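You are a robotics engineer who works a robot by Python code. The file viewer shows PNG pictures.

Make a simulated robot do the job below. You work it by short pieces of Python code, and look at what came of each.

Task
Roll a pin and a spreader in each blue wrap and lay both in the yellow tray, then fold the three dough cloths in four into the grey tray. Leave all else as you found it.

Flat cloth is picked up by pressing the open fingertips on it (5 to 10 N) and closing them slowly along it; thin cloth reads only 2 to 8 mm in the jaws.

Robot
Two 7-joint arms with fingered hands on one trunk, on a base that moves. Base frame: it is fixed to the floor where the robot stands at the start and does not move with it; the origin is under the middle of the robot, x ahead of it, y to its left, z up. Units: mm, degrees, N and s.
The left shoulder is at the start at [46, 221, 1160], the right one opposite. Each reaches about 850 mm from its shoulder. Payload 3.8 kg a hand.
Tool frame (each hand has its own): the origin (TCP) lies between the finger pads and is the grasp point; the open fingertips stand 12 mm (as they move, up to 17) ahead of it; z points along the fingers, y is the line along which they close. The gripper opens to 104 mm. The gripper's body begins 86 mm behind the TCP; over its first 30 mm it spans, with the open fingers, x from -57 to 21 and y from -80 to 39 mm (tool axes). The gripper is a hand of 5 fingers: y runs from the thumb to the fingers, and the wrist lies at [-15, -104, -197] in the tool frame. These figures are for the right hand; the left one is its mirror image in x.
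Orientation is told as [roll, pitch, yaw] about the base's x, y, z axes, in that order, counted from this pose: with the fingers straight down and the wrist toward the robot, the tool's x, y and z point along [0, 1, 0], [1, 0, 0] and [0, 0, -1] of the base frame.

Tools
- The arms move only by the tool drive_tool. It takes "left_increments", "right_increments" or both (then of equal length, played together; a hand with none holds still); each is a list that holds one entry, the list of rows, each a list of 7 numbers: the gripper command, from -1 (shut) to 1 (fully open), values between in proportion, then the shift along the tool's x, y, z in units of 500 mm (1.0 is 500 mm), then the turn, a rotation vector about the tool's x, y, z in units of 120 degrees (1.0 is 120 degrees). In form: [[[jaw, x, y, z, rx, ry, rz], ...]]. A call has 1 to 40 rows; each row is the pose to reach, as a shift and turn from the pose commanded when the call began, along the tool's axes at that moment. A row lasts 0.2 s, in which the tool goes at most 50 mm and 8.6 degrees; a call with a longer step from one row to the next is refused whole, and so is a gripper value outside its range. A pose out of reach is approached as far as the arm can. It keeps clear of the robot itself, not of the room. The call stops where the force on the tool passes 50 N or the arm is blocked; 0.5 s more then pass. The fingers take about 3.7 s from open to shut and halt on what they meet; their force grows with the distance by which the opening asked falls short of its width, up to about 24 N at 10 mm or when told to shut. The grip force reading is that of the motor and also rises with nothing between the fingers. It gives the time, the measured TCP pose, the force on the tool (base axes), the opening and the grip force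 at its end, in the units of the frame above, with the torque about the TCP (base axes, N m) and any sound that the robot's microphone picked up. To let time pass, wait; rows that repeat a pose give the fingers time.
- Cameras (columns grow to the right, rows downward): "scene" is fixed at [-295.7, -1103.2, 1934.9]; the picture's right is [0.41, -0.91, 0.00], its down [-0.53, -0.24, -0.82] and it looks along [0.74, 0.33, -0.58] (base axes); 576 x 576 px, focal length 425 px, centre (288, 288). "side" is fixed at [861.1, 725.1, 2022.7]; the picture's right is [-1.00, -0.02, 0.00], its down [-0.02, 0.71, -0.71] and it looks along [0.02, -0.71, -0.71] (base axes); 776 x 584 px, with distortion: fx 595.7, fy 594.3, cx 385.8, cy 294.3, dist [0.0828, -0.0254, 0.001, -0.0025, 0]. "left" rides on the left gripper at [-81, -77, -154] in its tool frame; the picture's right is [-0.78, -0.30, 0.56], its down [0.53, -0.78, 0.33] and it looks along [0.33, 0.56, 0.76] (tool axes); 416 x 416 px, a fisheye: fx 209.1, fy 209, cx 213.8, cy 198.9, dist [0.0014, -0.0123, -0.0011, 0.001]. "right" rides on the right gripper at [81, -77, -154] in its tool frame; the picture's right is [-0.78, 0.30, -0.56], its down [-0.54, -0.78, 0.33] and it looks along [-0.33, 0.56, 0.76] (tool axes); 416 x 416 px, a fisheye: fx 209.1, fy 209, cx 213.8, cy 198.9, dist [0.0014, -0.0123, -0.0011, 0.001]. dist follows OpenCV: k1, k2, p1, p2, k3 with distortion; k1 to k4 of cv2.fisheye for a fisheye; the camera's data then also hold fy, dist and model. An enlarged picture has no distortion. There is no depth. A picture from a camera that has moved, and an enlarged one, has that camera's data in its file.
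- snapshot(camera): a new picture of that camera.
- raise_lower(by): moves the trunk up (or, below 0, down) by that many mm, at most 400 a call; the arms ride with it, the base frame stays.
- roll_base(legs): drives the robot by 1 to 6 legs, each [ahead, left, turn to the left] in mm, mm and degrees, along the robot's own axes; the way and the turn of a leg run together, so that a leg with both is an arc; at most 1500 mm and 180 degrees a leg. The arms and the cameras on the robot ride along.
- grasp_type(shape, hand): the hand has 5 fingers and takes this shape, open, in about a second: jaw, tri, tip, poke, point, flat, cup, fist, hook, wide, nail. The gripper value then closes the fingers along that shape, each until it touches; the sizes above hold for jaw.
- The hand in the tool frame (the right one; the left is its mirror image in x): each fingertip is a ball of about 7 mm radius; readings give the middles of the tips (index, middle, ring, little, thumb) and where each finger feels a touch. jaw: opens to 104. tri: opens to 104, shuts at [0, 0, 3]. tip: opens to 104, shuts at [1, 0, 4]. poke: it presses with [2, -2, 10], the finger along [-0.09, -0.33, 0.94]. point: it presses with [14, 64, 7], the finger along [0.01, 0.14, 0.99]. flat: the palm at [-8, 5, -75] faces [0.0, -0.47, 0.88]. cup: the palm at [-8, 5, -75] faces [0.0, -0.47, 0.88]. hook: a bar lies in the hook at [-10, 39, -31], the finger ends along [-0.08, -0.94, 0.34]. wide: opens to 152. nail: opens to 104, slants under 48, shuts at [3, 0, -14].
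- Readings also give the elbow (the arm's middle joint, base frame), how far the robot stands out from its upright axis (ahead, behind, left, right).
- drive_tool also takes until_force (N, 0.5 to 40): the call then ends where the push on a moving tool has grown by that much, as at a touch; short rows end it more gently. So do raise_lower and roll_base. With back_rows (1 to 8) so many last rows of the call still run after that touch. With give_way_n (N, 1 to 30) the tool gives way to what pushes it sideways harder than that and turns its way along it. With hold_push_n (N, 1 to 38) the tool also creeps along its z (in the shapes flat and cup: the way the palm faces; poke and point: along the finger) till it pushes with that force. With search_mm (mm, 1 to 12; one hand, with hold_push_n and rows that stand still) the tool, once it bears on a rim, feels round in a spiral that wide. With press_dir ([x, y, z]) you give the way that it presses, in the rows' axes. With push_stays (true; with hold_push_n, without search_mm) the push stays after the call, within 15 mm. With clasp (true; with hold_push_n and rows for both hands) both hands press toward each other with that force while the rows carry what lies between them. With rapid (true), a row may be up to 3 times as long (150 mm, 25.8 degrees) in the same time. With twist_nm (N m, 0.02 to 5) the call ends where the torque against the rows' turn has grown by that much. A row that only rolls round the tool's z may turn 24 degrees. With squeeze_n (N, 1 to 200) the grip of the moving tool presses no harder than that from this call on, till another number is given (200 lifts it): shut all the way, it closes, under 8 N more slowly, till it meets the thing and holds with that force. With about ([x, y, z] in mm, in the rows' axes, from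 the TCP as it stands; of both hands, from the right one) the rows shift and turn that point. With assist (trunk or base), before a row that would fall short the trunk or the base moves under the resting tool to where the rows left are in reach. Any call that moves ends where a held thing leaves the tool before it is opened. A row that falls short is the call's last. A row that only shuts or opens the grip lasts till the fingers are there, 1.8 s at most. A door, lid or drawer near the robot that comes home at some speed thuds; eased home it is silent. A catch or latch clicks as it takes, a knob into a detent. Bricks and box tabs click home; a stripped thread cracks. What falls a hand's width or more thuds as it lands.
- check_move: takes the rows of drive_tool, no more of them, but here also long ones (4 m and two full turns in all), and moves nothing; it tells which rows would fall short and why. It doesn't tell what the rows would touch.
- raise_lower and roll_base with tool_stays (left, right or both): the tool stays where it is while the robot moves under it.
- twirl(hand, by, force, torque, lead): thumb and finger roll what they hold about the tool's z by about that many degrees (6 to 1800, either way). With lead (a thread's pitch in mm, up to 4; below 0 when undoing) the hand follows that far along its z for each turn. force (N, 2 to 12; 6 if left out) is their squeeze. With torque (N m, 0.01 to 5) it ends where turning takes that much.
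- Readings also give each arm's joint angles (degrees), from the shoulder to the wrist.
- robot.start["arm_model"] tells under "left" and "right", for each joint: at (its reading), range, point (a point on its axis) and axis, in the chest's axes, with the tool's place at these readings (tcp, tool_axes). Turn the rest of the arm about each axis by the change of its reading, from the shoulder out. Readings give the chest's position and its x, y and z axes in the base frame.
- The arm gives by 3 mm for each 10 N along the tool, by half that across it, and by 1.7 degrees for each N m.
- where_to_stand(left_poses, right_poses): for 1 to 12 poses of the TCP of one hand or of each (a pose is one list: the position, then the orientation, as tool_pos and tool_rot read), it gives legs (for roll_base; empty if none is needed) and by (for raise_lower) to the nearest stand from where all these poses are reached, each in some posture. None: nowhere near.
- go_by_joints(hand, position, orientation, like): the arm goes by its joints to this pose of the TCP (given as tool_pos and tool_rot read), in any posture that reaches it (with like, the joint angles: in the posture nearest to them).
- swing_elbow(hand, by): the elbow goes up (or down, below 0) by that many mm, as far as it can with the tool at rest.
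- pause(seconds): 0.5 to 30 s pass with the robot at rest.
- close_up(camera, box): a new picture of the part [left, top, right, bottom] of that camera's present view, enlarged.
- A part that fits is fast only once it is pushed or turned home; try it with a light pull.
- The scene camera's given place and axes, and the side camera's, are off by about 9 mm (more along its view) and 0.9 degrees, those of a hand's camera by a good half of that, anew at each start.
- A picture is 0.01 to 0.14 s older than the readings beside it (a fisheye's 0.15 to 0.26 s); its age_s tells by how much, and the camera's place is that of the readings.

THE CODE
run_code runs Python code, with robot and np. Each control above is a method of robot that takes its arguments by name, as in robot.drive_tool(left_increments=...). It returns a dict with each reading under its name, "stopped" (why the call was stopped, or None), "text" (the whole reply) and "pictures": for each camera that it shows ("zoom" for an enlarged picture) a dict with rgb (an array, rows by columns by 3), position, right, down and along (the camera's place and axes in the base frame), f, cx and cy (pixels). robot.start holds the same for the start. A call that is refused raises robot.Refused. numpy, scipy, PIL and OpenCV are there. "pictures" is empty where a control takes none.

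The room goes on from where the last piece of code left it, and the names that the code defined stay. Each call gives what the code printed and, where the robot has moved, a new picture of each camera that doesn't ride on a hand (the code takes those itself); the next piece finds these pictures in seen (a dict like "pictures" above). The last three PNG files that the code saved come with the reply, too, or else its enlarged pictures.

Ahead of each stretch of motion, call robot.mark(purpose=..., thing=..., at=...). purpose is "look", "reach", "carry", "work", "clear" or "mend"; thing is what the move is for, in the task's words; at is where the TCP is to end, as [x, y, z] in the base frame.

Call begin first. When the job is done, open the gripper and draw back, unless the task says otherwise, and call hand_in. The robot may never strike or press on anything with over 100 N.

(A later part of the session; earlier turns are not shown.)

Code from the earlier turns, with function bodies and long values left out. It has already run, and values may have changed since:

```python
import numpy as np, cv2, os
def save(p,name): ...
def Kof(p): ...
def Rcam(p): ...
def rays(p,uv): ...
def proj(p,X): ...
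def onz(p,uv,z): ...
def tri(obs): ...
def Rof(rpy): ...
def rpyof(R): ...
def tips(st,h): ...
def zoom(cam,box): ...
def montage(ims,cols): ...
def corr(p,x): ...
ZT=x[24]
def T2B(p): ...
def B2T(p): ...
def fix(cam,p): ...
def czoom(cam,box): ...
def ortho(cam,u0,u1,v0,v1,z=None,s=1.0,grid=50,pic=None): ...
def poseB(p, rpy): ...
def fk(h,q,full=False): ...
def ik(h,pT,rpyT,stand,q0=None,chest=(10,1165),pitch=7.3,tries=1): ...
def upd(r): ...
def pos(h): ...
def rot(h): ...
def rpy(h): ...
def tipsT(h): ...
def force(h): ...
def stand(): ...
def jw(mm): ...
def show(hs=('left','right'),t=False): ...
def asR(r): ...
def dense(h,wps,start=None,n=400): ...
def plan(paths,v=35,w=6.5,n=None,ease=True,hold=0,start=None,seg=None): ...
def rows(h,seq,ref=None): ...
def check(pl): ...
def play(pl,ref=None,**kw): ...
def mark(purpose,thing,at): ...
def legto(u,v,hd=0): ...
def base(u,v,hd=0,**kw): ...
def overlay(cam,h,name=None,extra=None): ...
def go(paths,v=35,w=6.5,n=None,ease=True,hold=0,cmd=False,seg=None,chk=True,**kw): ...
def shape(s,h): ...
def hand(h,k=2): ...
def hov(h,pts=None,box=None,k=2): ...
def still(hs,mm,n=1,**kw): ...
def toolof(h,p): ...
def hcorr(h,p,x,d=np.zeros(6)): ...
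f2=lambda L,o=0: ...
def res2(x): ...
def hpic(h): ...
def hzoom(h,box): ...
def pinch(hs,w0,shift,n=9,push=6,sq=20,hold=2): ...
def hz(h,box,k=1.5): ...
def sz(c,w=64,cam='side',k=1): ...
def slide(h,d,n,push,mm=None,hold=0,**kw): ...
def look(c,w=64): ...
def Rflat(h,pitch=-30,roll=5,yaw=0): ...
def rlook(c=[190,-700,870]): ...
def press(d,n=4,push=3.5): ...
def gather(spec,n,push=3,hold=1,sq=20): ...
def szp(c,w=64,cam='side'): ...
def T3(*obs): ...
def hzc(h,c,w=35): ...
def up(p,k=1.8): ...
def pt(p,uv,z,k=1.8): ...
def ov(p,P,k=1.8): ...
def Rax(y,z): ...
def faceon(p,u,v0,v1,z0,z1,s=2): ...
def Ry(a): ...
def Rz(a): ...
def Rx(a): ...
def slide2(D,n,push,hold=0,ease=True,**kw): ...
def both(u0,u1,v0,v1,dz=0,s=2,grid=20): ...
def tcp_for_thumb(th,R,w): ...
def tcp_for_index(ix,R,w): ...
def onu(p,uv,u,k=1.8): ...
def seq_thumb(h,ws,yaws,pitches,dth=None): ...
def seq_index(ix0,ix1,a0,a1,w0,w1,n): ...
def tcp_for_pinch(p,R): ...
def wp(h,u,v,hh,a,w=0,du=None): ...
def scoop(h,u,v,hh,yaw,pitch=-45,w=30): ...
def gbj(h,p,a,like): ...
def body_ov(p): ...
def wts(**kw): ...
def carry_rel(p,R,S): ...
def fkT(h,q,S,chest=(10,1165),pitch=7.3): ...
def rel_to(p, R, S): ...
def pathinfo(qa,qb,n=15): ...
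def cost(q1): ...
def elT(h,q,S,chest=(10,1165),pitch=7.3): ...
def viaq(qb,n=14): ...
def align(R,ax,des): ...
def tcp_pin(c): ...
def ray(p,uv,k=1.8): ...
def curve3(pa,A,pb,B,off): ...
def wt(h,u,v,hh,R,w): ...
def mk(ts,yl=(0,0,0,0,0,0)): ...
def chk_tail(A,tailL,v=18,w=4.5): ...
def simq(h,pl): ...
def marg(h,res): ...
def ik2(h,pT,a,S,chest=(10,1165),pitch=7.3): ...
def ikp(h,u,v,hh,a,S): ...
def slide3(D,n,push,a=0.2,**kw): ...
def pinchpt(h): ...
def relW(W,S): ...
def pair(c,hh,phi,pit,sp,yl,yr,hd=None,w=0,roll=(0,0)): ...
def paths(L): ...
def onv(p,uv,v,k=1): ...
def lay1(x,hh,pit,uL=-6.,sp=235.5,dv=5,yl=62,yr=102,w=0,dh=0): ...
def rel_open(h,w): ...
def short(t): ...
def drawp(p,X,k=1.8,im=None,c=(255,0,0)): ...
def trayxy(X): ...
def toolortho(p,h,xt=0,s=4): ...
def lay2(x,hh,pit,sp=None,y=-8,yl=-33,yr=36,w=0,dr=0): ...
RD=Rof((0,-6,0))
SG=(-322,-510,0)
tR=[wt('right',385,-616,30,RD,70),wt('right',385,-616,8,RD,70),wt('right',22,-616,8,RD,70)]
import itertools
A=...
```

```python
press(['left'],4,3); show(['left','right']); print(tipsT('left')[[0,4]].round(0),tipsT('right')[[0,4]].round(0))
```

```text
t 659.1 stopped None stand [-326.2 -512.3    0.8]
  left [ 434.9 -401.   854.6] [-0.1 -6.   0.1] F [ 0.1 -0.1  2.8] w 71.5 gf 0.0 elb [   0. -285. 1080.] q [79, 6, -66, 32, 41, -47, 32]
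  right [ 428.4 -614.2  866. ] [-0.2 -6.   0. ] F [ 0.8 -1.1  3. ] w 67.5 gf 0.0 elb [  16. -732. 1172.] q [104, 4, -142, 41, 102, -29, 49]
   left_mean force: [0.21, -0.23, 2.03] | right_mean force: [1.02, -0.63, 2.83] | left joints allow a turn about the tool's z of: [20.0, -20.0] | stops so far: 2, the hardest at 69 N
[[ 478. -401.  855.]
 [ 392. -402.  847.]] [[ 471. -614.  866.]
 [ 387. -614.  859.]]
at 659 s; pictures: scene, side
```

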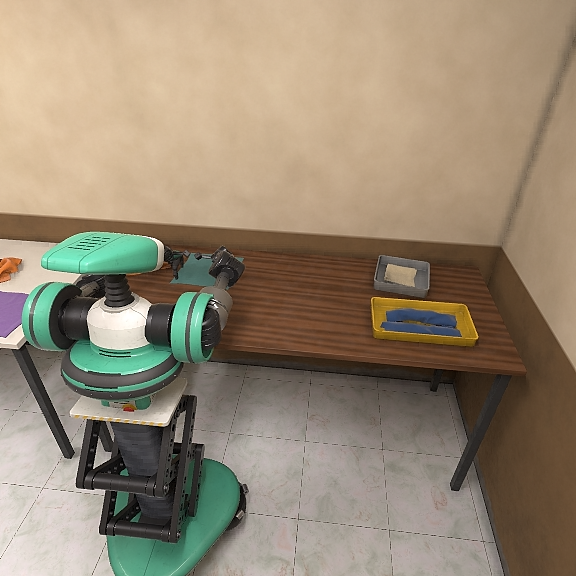

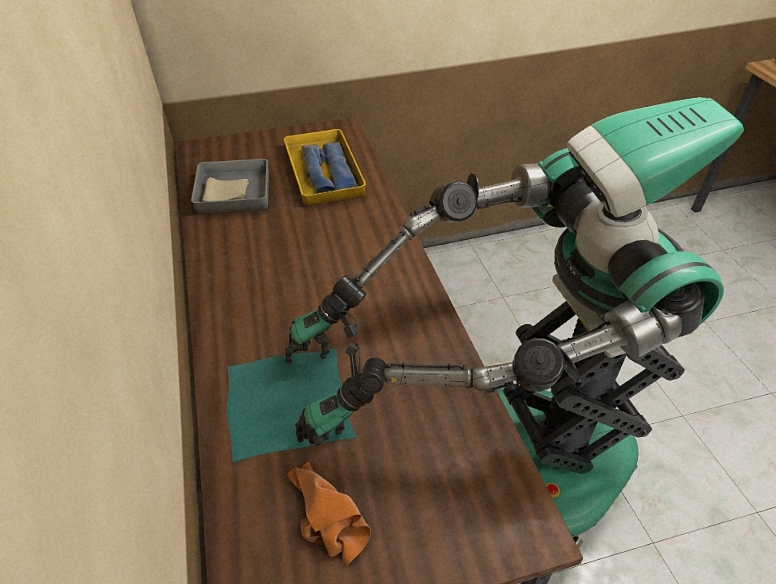

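```python
D={'left':(-377,0,0),'right':(-365,0,0)}
s=short(check(plan({h:[(pos(h)+D[h],None,70)] for h in D},n=30))); print(s)
if s==['ok']:
    mark('carry','green dough cloth (to the table edge)',pos('left')+D['left'])
    slide3(D,30,3); show(['left','right']); print(tipsT('left')[[0,4]].round(0),tipsT('right')[[0,4]].round(0))
    save(ortho('side',-80,330,-720,-320,z=ZT+1,s=2,grid=20),'a.png')
    save(montage(both(-70,110,-690,-340,dz=1,s=2.4,grid=20),1),'b.png')
    save(montage([up(hzc('left',[0,-400,845],50),1.4),up(hzc('right',[5,-620,850],50),1.4)],2),'c.png')
```

```text
['ok']
t 665.6 stopped None stand [-326.2 -512.3    0.8]
  left [  58.4 -400.3  859.5] [-0.1 -5.9  0.1] F [ 1.8 -0.8  6.9] w 72.4 gf 0.0 elb [-155.  -69. 1018.] q [46, 54, -68, 141, 13, -88, 76]
  right [  64.1 -613.7  862.5] [ 0.2 -5.8 -0.1] F [ 1.6 -0.4  4.3] w 69.3 gf 0.2 elb [ -42. -878. 1264.] q [126, 34, -142, 141, 32, -68, 126]
   left joints allow a turn about the tool's z of: [260.0, -30.0] | right joints allow a turn about the tool's z of: [70.0, -50.0] | stops so far: 2, the hardest at 69 N
[[ 101. -401.  860.]
 [  17. -403.  853.]] [[ 107. -614.  862.]
 [  21. -611.  854.]]
at 666 s; pictures: scene, side, a.png, b.png, c.png
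```

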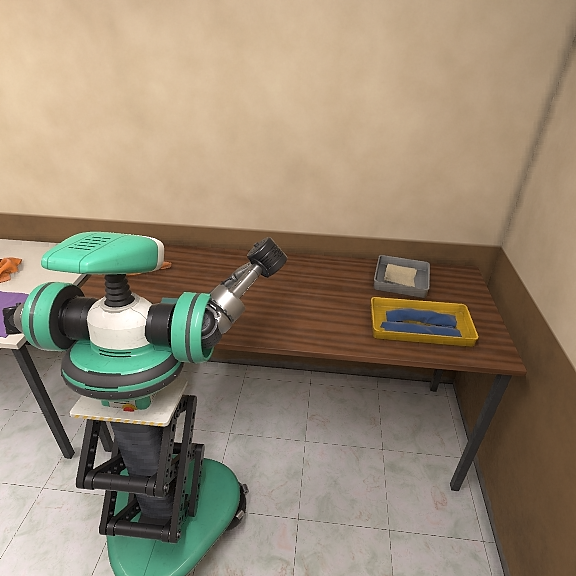

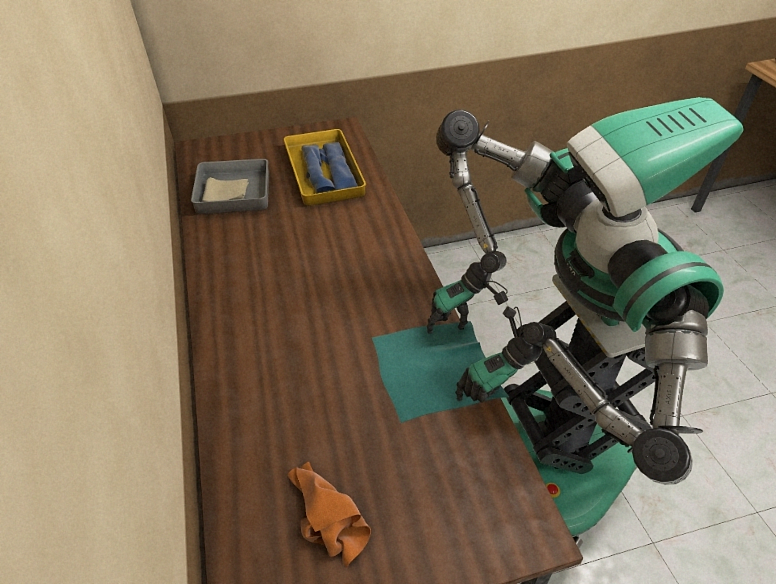

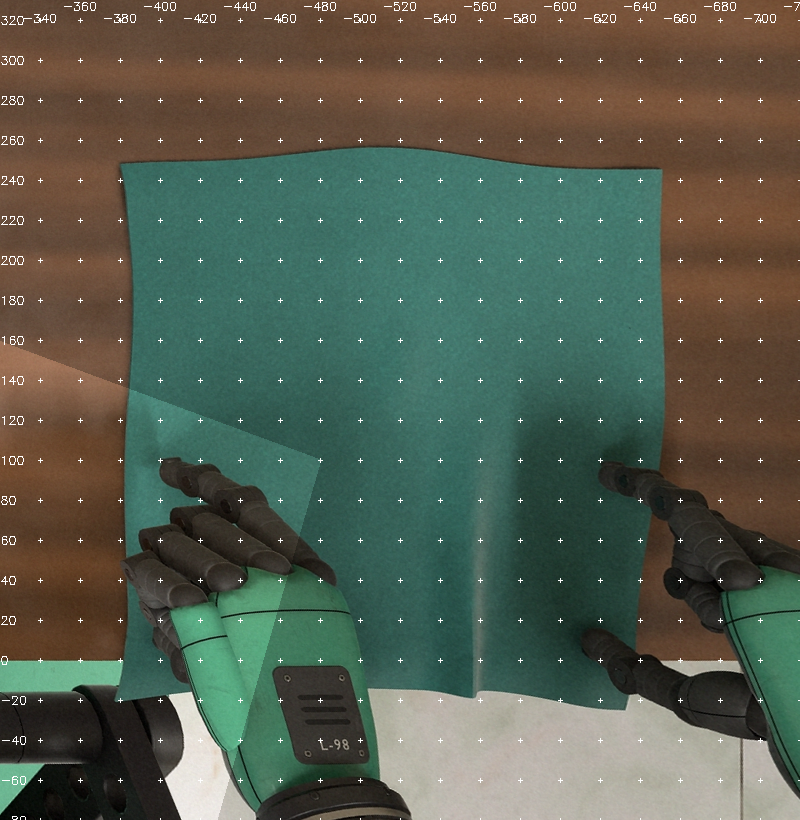

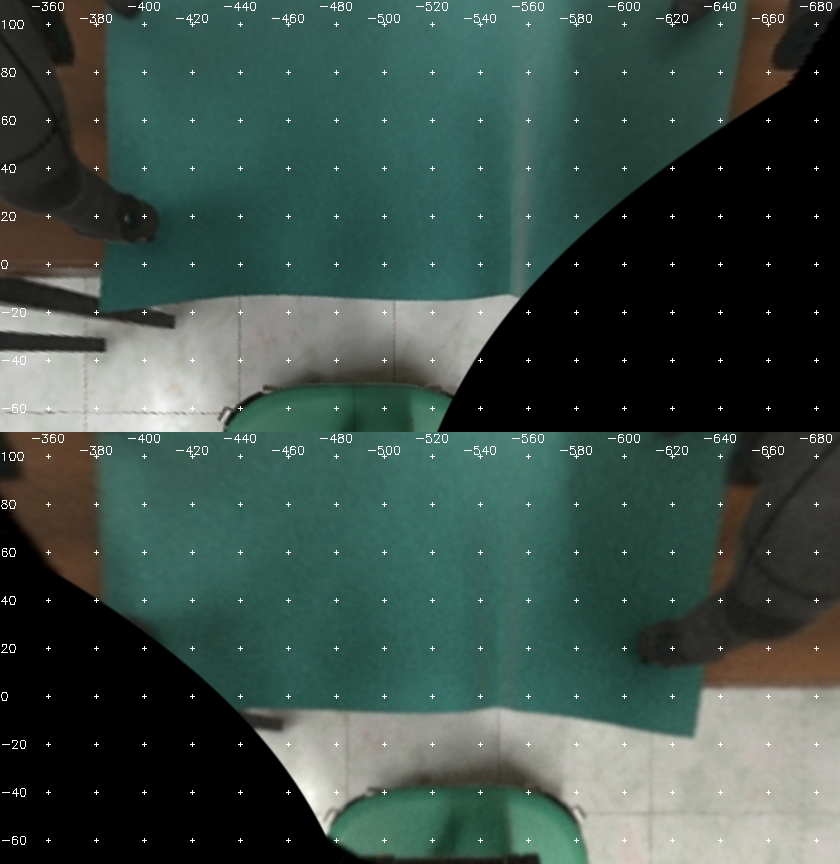

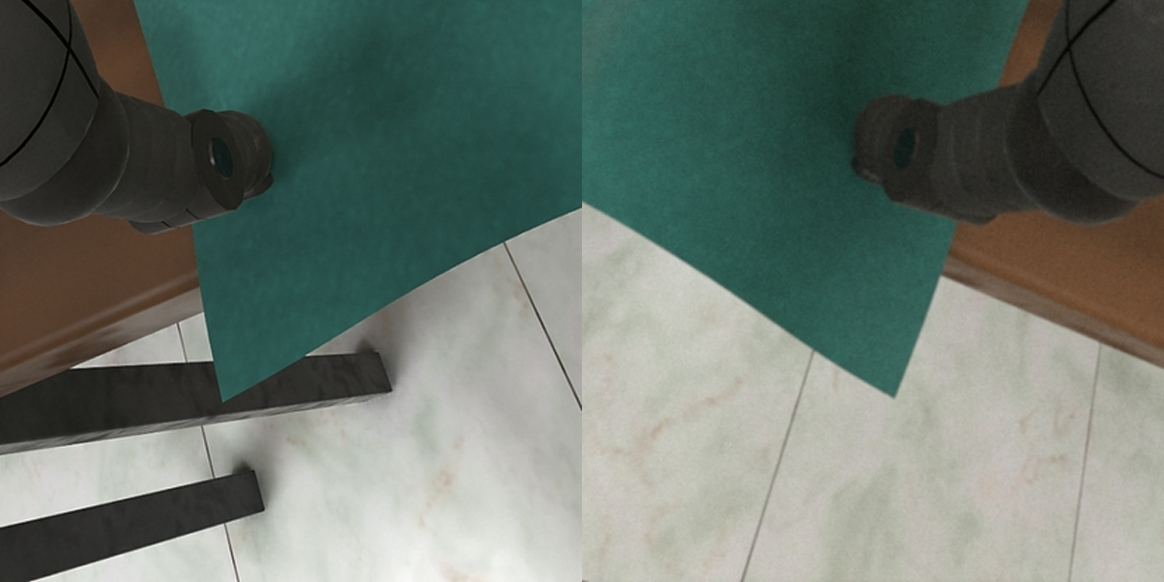

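```python
slide3({'left':(-5,4,0),'right':(0,-6,0)},4,3)
mark('reach','green dough cloth (near corners)',(-8,-392,848))
R0L=Rof((0,-45,-32)); R0R=Rof((0,-45,12)); S2=(-445,-510,0.3)
tl=wt('left',-52,-382,36,R0L,30); tr=wt('right',-46,-626,36,R0R,30)
A={'left':[(pos('left')+[4,0,24],(0,-12,-6),62),(*carry_rel(tl[0],tl[1],S2),30)],'right':[(pos('right')+[4,0,24],(0,-12,2),62),(*carry_rel(tr[0],tr[1],S2),30)]}
s=short(check(plan(A))); print(s)
if s==['ok']:
    go(A,v=22,w=6.5); base(*S2); show(['left','right']); print(tipsT('left')[[0,4]].round(0),tipsT('right')[[0,4]].round(0))
    pL=hzc('left',[0,-395,845],55); pR=hzc('right',[5,-620,850],55)
    save(montage([up(pL),up(pR)],2),'a.png')
    save(ortho('side',-80,280,-700,-340,z=ZT+1,s=2,grid=20),'b.png')
    save(montage(both(-50,70,-680,-350,dz=1,s=3,grid=10),1),'c.png')
```

```text
['left hand would fall short: row 2, 3, 4, 5, 6, 7, 8, 9, 10 (row 2: joint 4 at its end ; short by 12.0 mm and 4.0 degrees', 'right hand would fall short: row 3, 4, 5, 6, 7, 8, 9, 10 (row 3: joint 4 at its end ; short by 7.0 mm and 5.0 degrees']
at 667 s; pictures: scene, side
```

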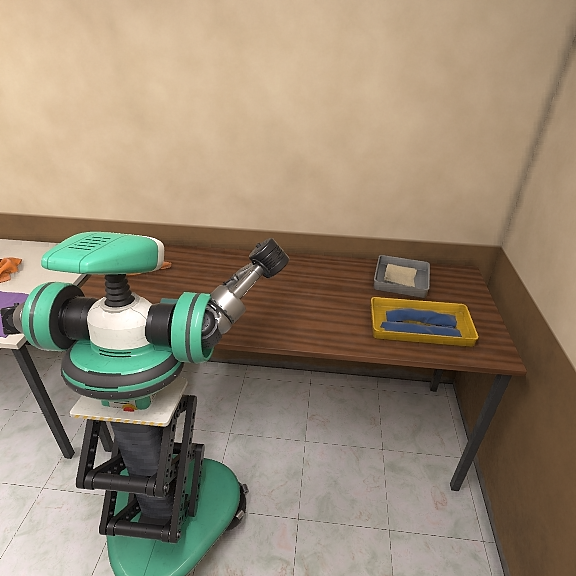

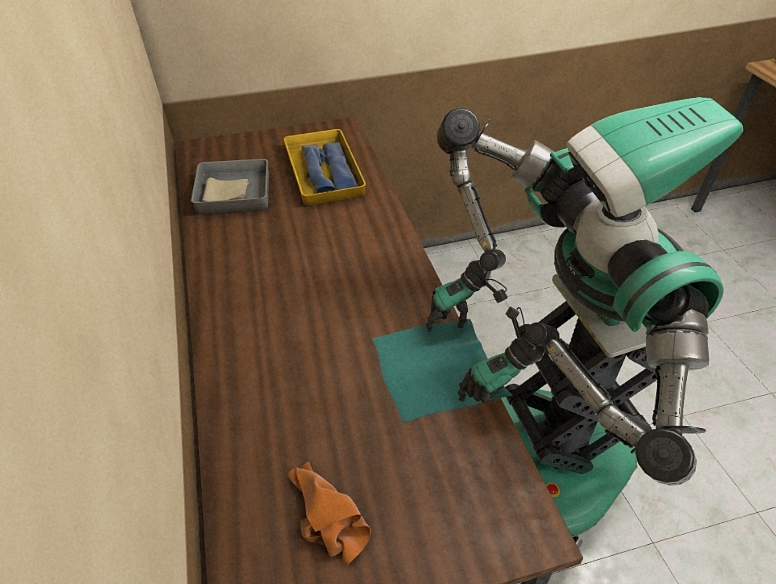

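```python
for ub in(-470,-480,-490,-500):
    S2=(ub,-510,0.3)
    a=carry_rel(tl[0],tl[1],S2); b=carry_rel(tr[0],tr[1],S2)
    A={'left':[(pos('left')+[14,0,20],(0,-9,-3),64),(*a,30)],'right':[(pos('right')+[14,0,20],(0,-9,1),64),(*b,30)]}
    s=short(check(plan(A))); print(ub,s)
    if s==['ok']: break
if s==['ok']:
    go(A,v=22,w=6.5); base(*S2); show(['left','right']); print(tipsT('left')[[0,4]].round(0),tipsT('right')[[0,4]].round(0))
    pL=hzc('left',[0,-395,845],55); pR=hzc('right',[5,-620,850],55)
    save(montage([up(pL),up(pR)],2),'a.png')
    save(ortho('side',-80,280,-700,-340,z=ZT+1,s=2,grid=20),'b.png')
    save(montage(both(-50,70,-680,-350,dz=1,s=3,grid=10),1),'c.png')
```

```text
-470 ['left hand would fall short: row 4 (row 4: joint 4 at its end ; short by 7.0 mm and 6.0 degrees']
-480 ['ok']
t 671.4 stopped None stand [-477.3 -508.4    0.1]
  left [ -39.  -386.8  895.1] [  0.4 -45.1 -32.4] F [-1.  -1.4 -1. ] w 31.0 gf 0.1 elb [-384.   -9. 1082.] q [29, 77, -63, 134, -56, -29, 114]
  right [ -31.  -621.5  902. ] [ -0.4 -45.   12.3] F [0.1 0.2 0.1] w 31.5 gf 0.2 elb [-265. -969. 1123.] q [90, 59, -128, 138, -36, -75, 114]
   stops so far: 2, the hardest at 69 N
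[[ -24. -397.  908.]
 [ -51. -380.  877.]] [[ -13. -617.  914.]
 [ -45. -624.  884.]]
at 671 s; pictures: scene, side, a.png, b.png, c.png
```

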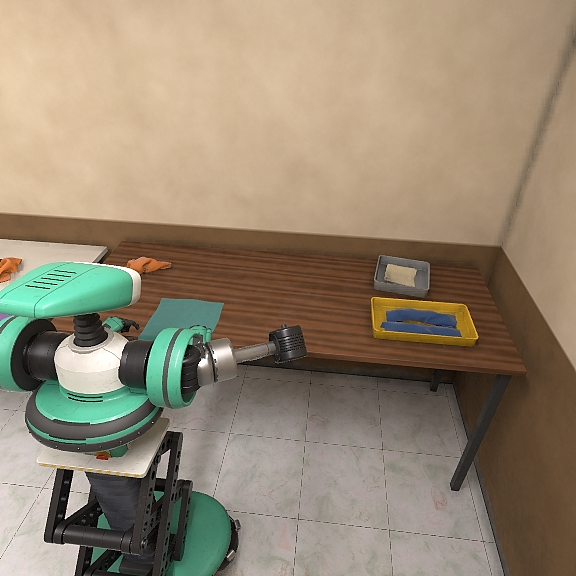

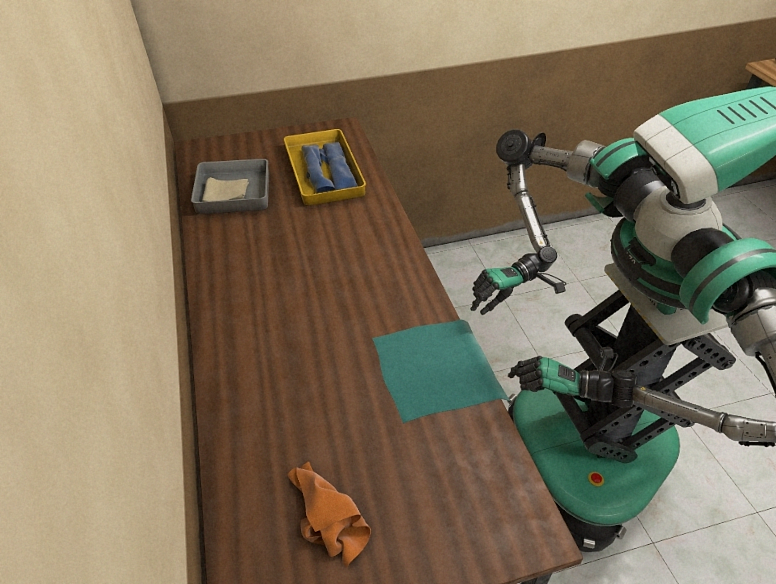

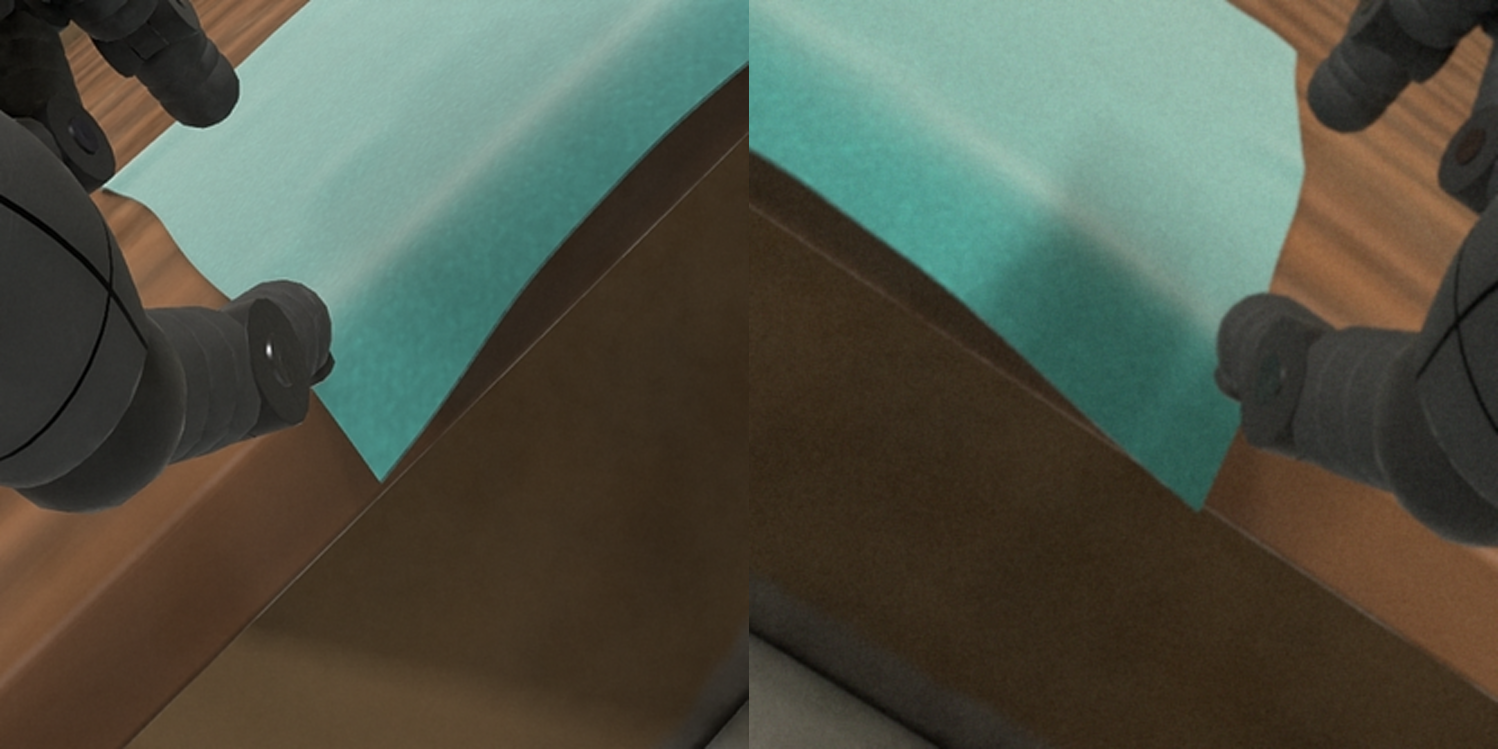

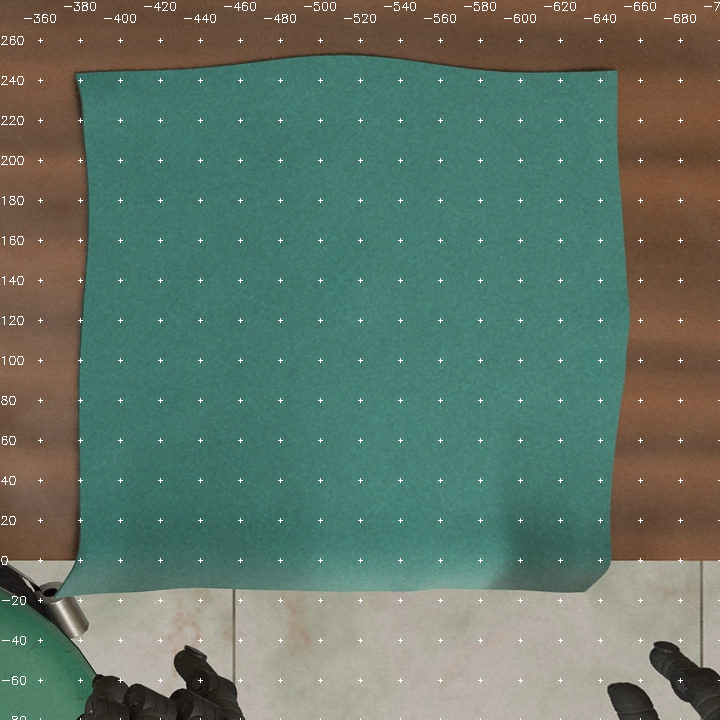

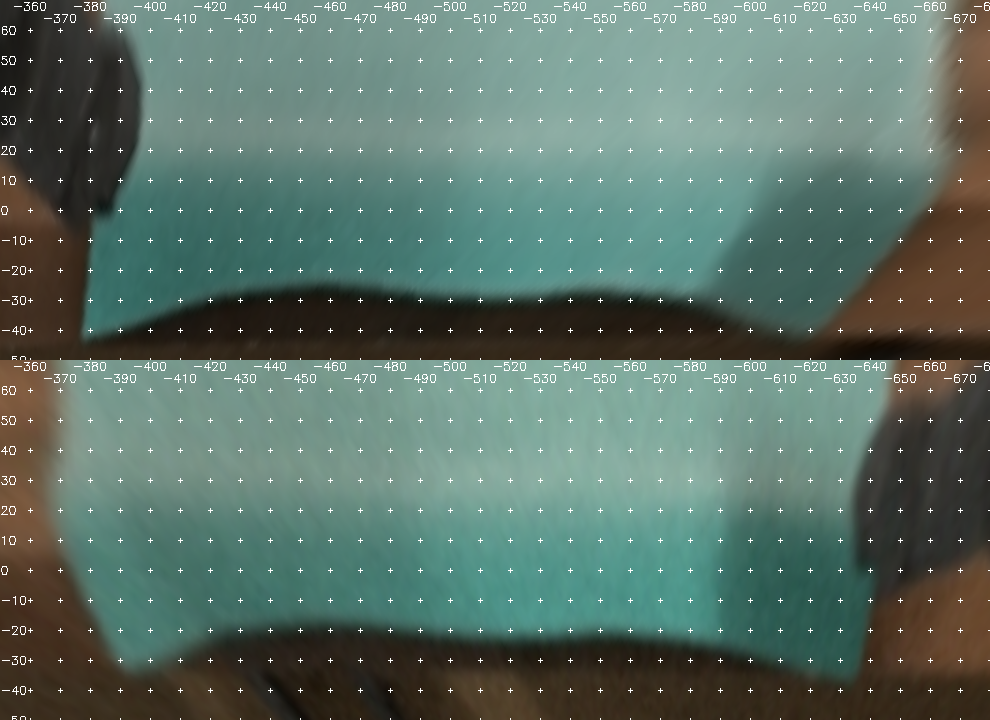

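```python
ps1=szp((-15,-380,835),24); ps2=szp((-15,-640,835),24)
save(montage([ps1['rgb'],ps2['rgb']],2),'a.png')
for u in(-16,-20,-24): print(onu(pL,(382,483),u),onu(pL,(540,275),u),'|',onu(pR,(450,512),u+8),onu(pR,(260,330),u+8))
```

```text
[ -16. -379.  827.] [ -16. -427.  835.] | [  -8. -646.  831.] [  -8. -597.  840.]
[ -20. -379.  830.] [ -20. -426.  837.] | [ -12. -645.  833.] [ -12. -596.  843.]
[ -24. -379.  832.] [ -24. -424.  840.] | [ -16. -643.  836.] [ -16. -596.  845.]
at 671 s; pictures: a.png
```

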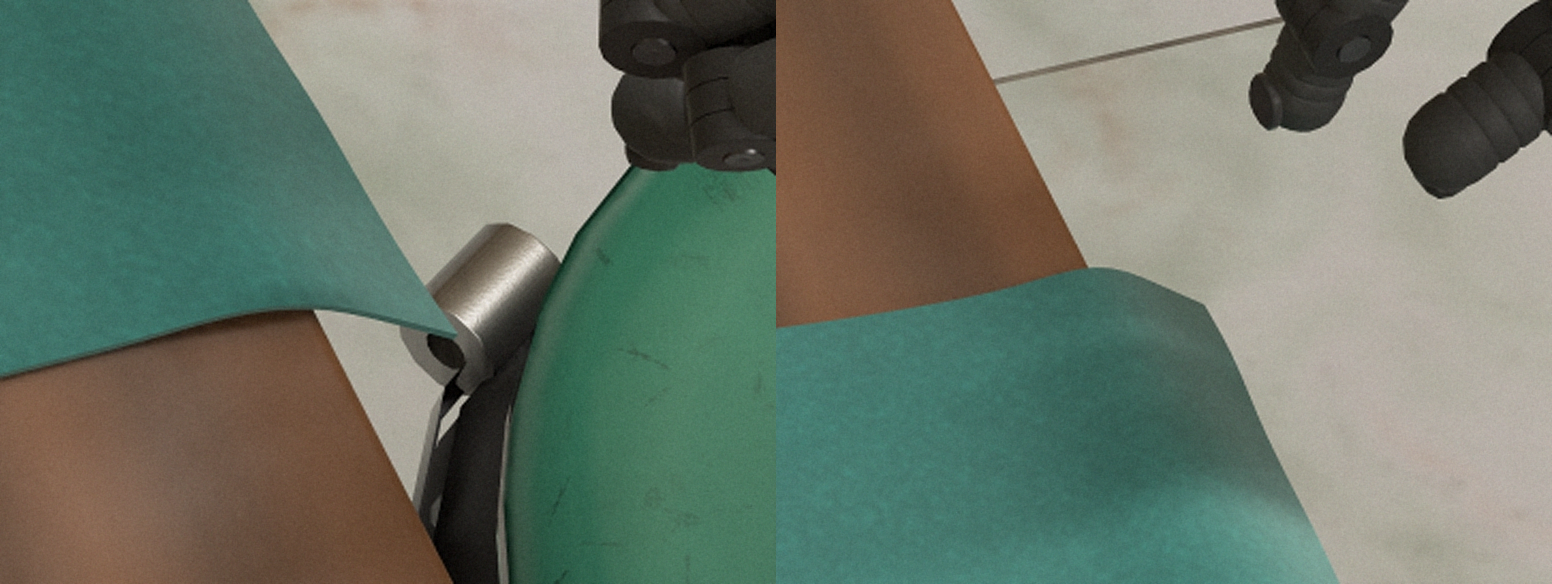

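```python
print(T3((ps1,(456,335),1),(pL,(382,483),1.8)),T3((ps2,(429,305),1),(pR,(450,512),1.8)))
A={'left':[wt('left',-45,-382,6,R0L,40),wt('left',-39,-385,-23,R0L,46),wt('left',-13,-392,-25,R0L,46)],
   'right':[wt('right',-37,-632,6,R0R,40),wt('right',-31,-633,-25,R0R,47),wt('right',-5,-630,-27,R0R,47)]}
go(A,v=16,w=6.5); show(['left','right']); print(tipsT('left')[[0,4]].round(0),tipsT('right')[[0,4]].round(0))
pL=hzc('left',[-10,-392,838],40); pR=hzc('right',[-3,-632,843],40)
save(montage([up(pL),up(pR)],2),'a.png')
save(montage([sz((-15,-380,835),24),sz((-15,-640,835),24)],2),'b.png')
```

```text
(array([ -24., -377.,  -11.]), [2.2, 2.2]) (array([ -19., -640.,   -5.]), [2.5, 2.5])
t 673.9 stopped None stand [-476.8 -508.5    0.1]
  left [   4.  -402.9  839.6] [  0.3 -45.  -32.2] F [-0.8 -0.8 -1.1] w 45.1 gf 0.0 elb [-362.  -38. 1024.] q [29, 64, -63, 119, -62, -25, 115]
  right [  15.8 -626.1  844.1] [ -0.3 -45.   12.2] F [ 0.2 -0.1 -0.1] w 45.5 gf 0.0 elb [-257. -955. 1087.] q [78, 55, -120, 123, -41, -68, 118]
   left joints allow a turn about the tool's z of: [20.0, -170.0] | right joints allow a turn about the tool's z of: [120.0, -310.0] | stops so far: 2, the hardest at 69 N
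[[  25. -416.  858.]
 [ -13. -392.  816.]] [[  39. -621.  862.]
 [  -3. -630.  821.]]
at 674 s; pictures: scene, side, a.png, b.png
```

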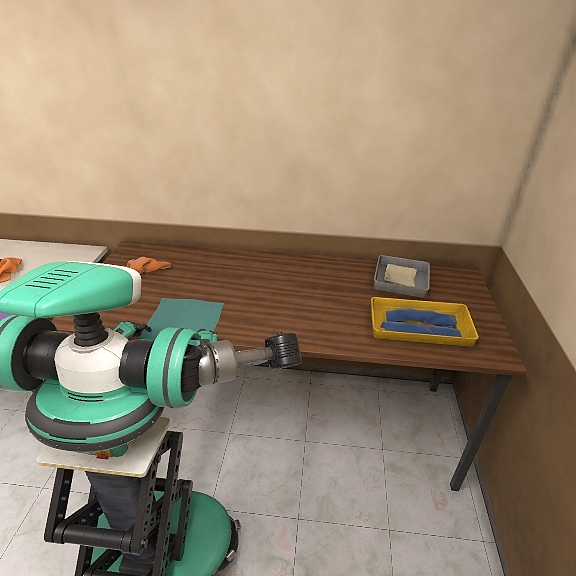

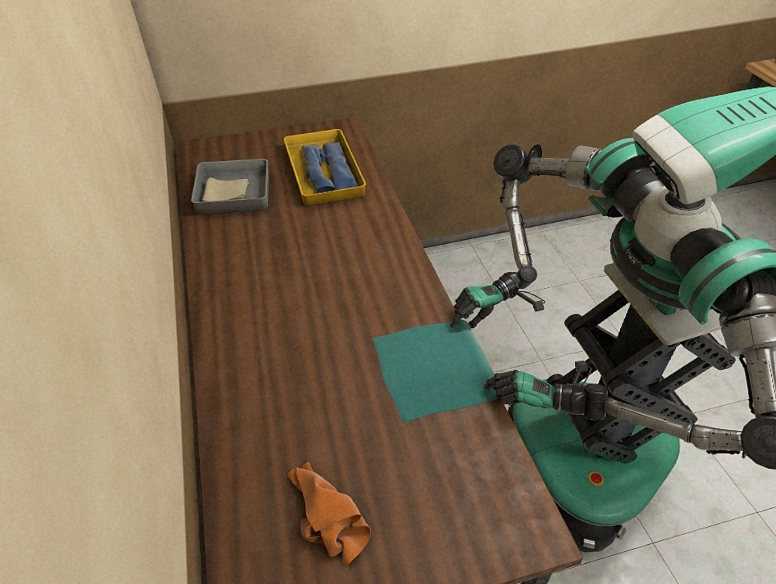

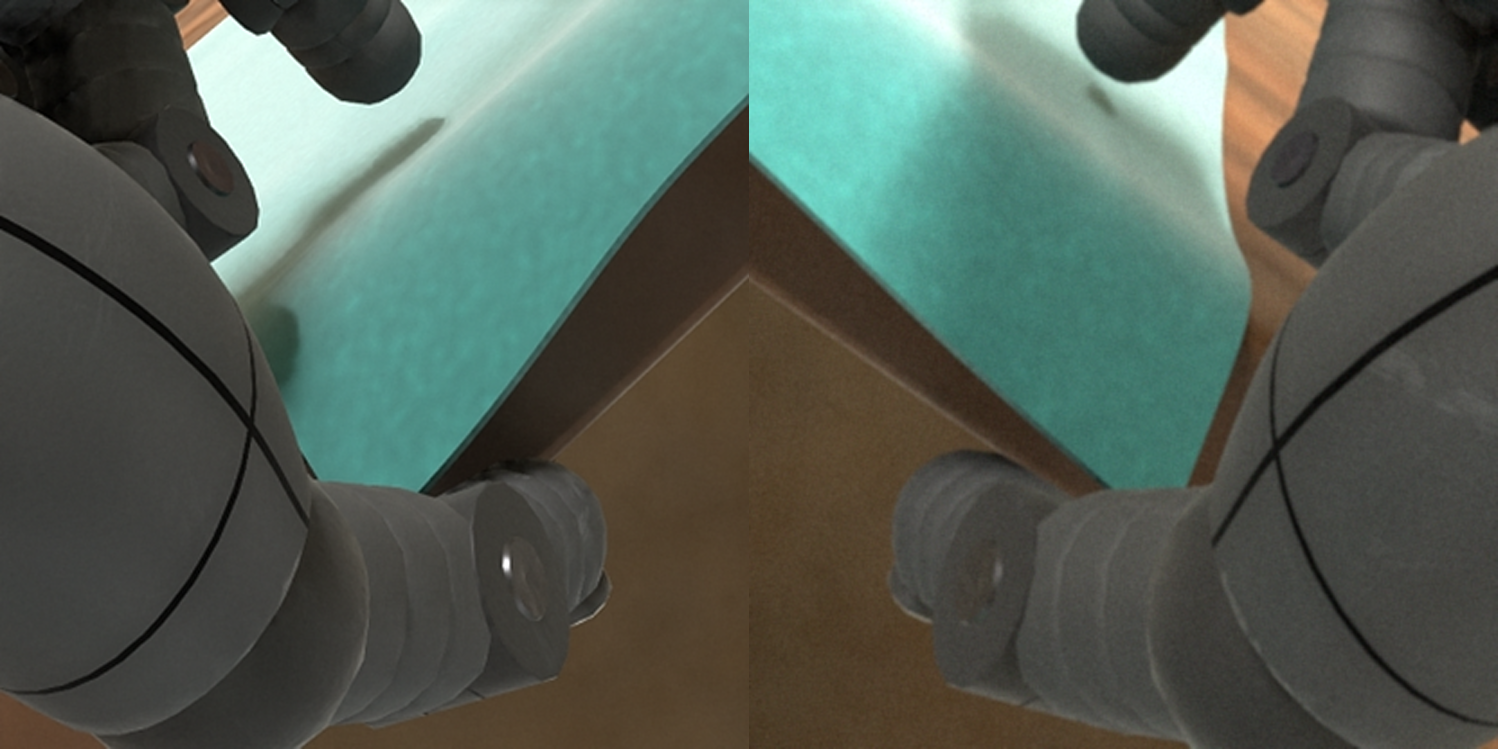

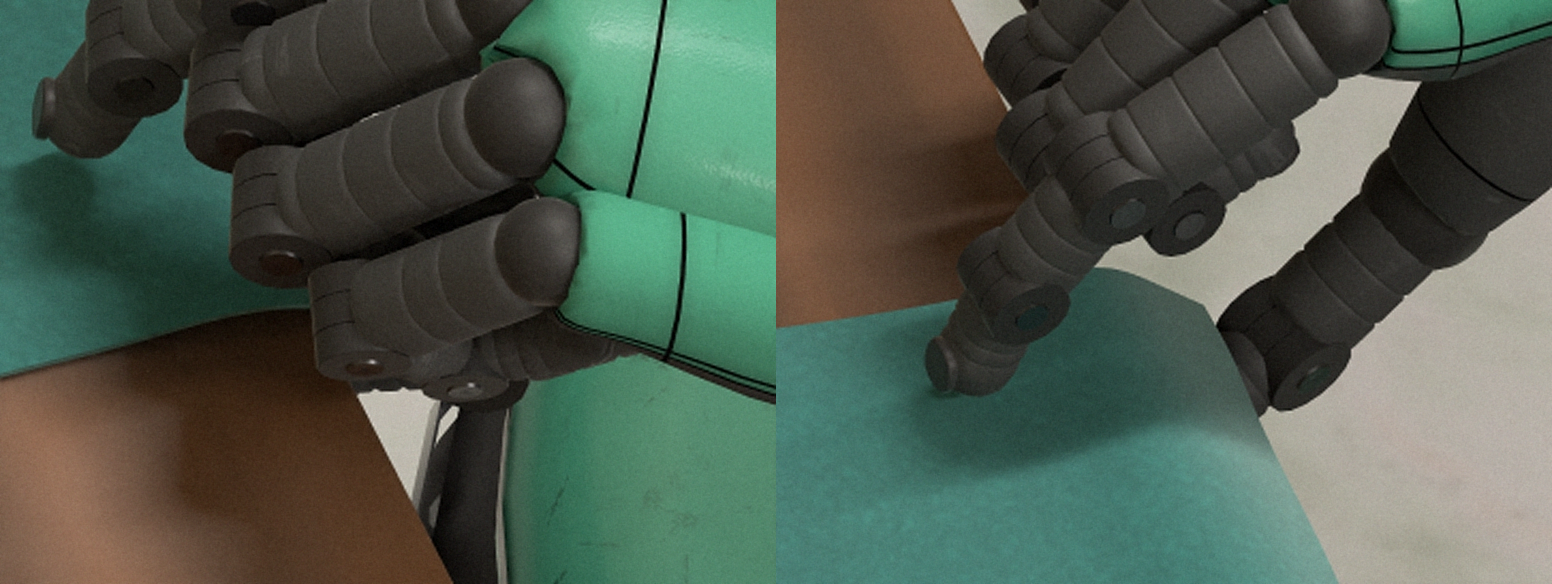

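```python
A={'left':[wt('left',-13,-392,-6,R0L,26),wt('left',-12,-392,6,R0L,0)],'right':[wt('right',-5,-630,-7,R0R,26),wt('right',-4,-630,6,R0R,0)]}
go(A,n=9,ease=False,hold=2,squeeze_n=5); show(['left','right'])
print(pinchpt('left').round(1),pinchpt('right').round(1))
save(montage([up(hzc('left',pos('left'),40)),up(hzc('right',pos('right'),40))],2),'a.png')
save(montage([sz((-15,-380,845),24),sz((-15,-640,845),24)],2),'b.png')
```

```text
t 676.6 stopped None stand [-476.8 -508.5    0.1]
  left [  -9.2 -393.4  856.7] [ -0.2 -44.6 -31.9] F [-0.4 -1.1 -1.3] w 0.0 gf 5.4 elb [-371.  -26. 1044.] q [28, 68, -62, 124, -60, -25, 115]
  right [  -1.2 -629.7  861.2] [  0.4 -45.   11.7] F [0.2 0.2 0.2] w 0.0 gf 5.3 elb [-267. -966. 1096.] q [80, 58, -121, 128, -41, -69, 117]
   left_mean force: [-0.32, -1.1, -1.37] | right_mean force: [0.19, 0.26, 0.28] | left joints allow a turn about the tool's z of: [20.0, -160.0] | right joints allow a turn about the tool's z of: [100.0, -310.0] | stops so far: 2, the hardest at 69 N
[  -7.7 -394.3  853.5] [   0.6 -629.3  858. ]
at 678 s; pictures: scene, side, a.png, b.png
```

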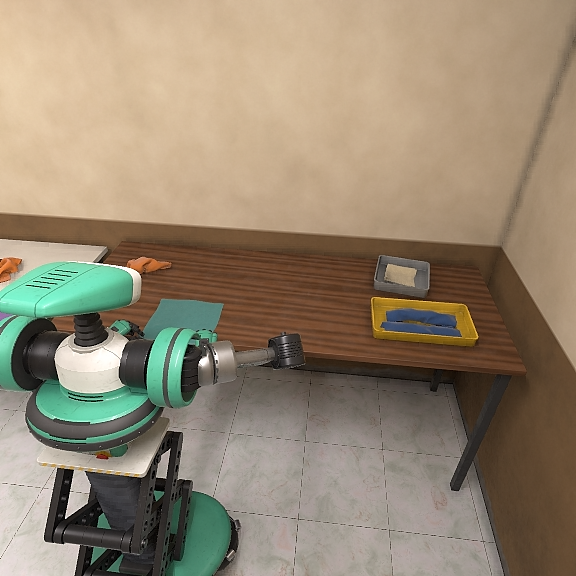

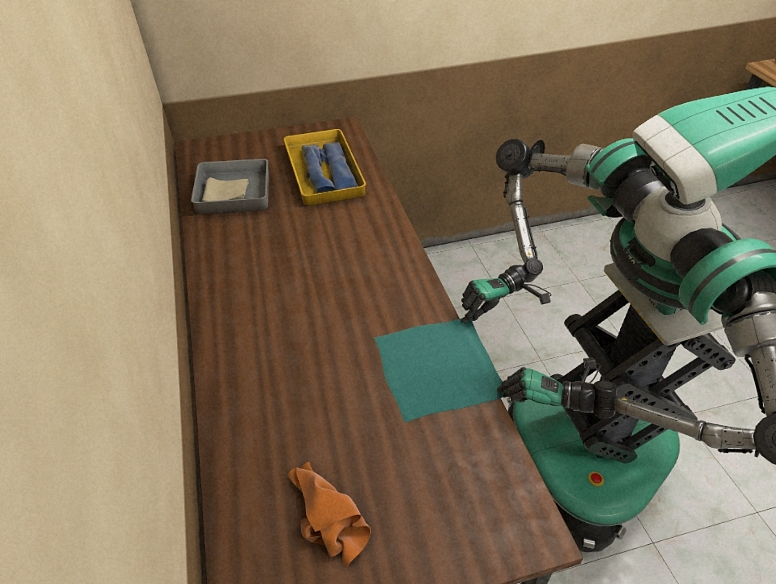

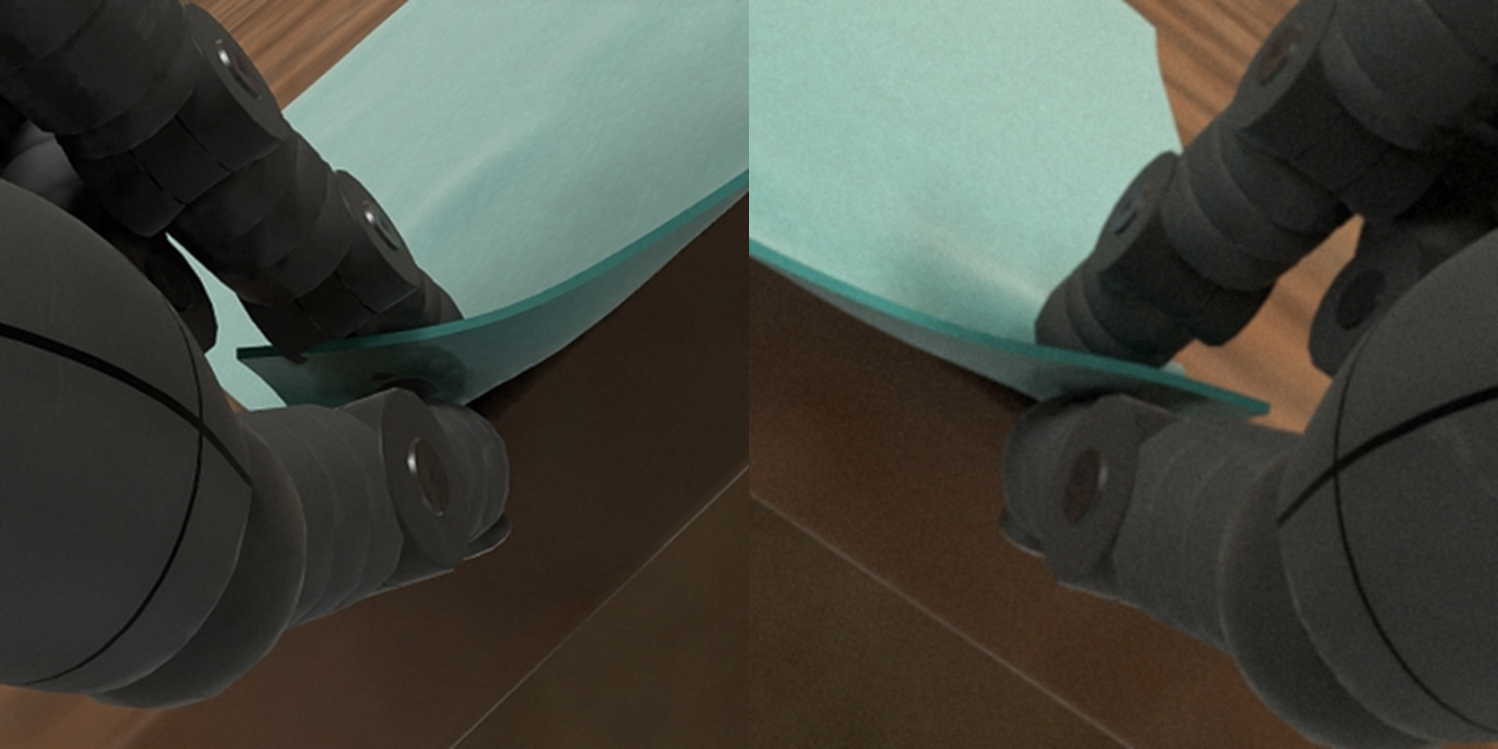

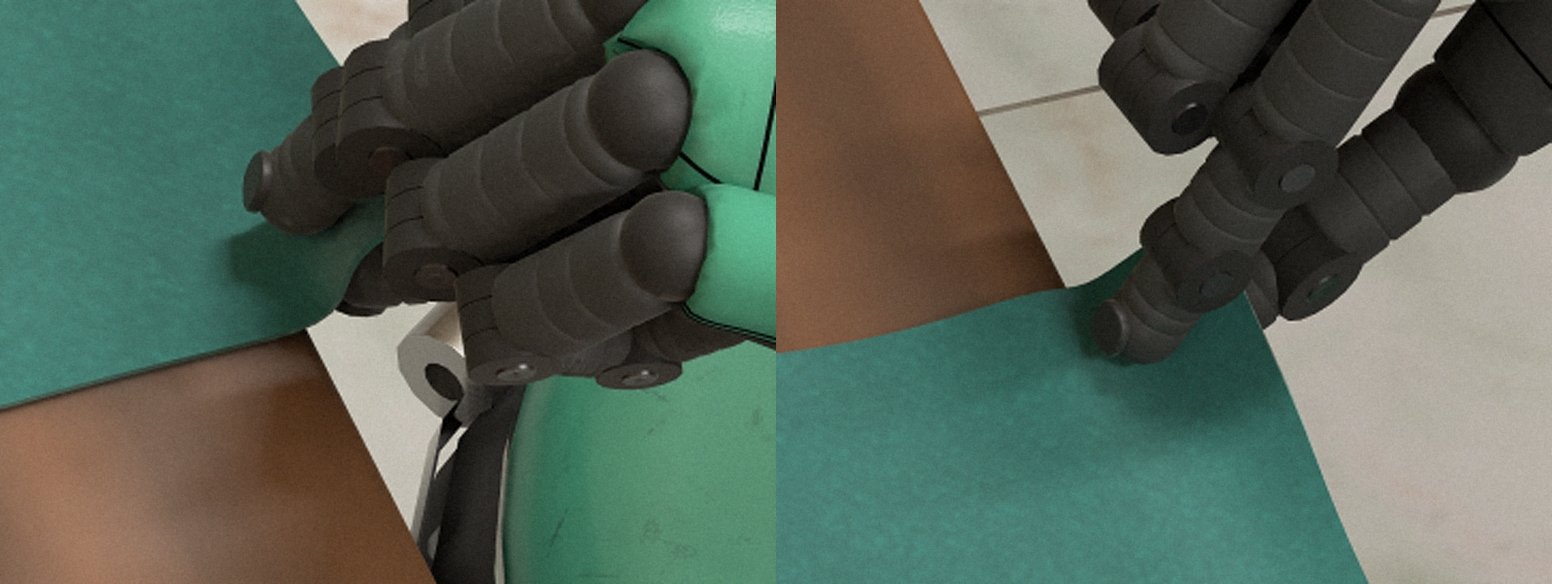

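```python
vp=-560
def liftpath(SL,c0,sp,hh=295):
    cs,_=carry_rel((106,vp-75,0),(0,0,0),SL); ph=90-SL[2]+stand()[2]; cs=cs[:2]; d=cs-c0
    return [pair(c0+[22,0],60,0,-40,sp,-31,12),pair(c0+[75,-8],150,2,-32,sp,-30,12),pair(c0+[d[0]*0.85,d[1]*0.35],240,ph*0.35,-25,sp,-29,12),pair(c0+[d[0]*0.97,d[1]*0.75],hh-12,ph*0.7,-22,sp,-28,12),pair(cs,hh,ph,-22,sp,-28,12)],cs
PA=[(-64,275,-20),(-50,255,-17),(-10,218,-15),(38,172,-15),(75,135,-16)]
PB=[(60,120,-18),(24,97,-24),(-10,67,-31),(-32,40,-36),(-42,24,-40)]
c0=np.array([-7.5,-511.8])
for SL in[(-380,vp-420,55),(-368,vp-398,55),(-360,vp-390,55),(-360,vp-400,58),(-375,vp-380,52)]:
    L,cs=liftpath(SL,c0,235); A=paths(L)
    B={h:A[h]+relW([lay1(*p)[h] for p in PA+PB],SL) for h in A}
    print(SL,cs.round(0),short(check(plan(B))))
```

```text
(-380, -980, 55) [  85. -707.] ['right hand would fall short: row 20 (row 20: the arm is stretched; short by 9.0 mm and 0.0 degrees']
(-368, -958, 55) [  60. -710.] ['ok']
(-360, -950, 55) [  49. -708.] ['ok']
(-360, -960, 58) [  46. -730.] ['ok']
(-375, -940, 52) [  60. -698.] ['ok']
at 682 s; pictures: scene, side
```

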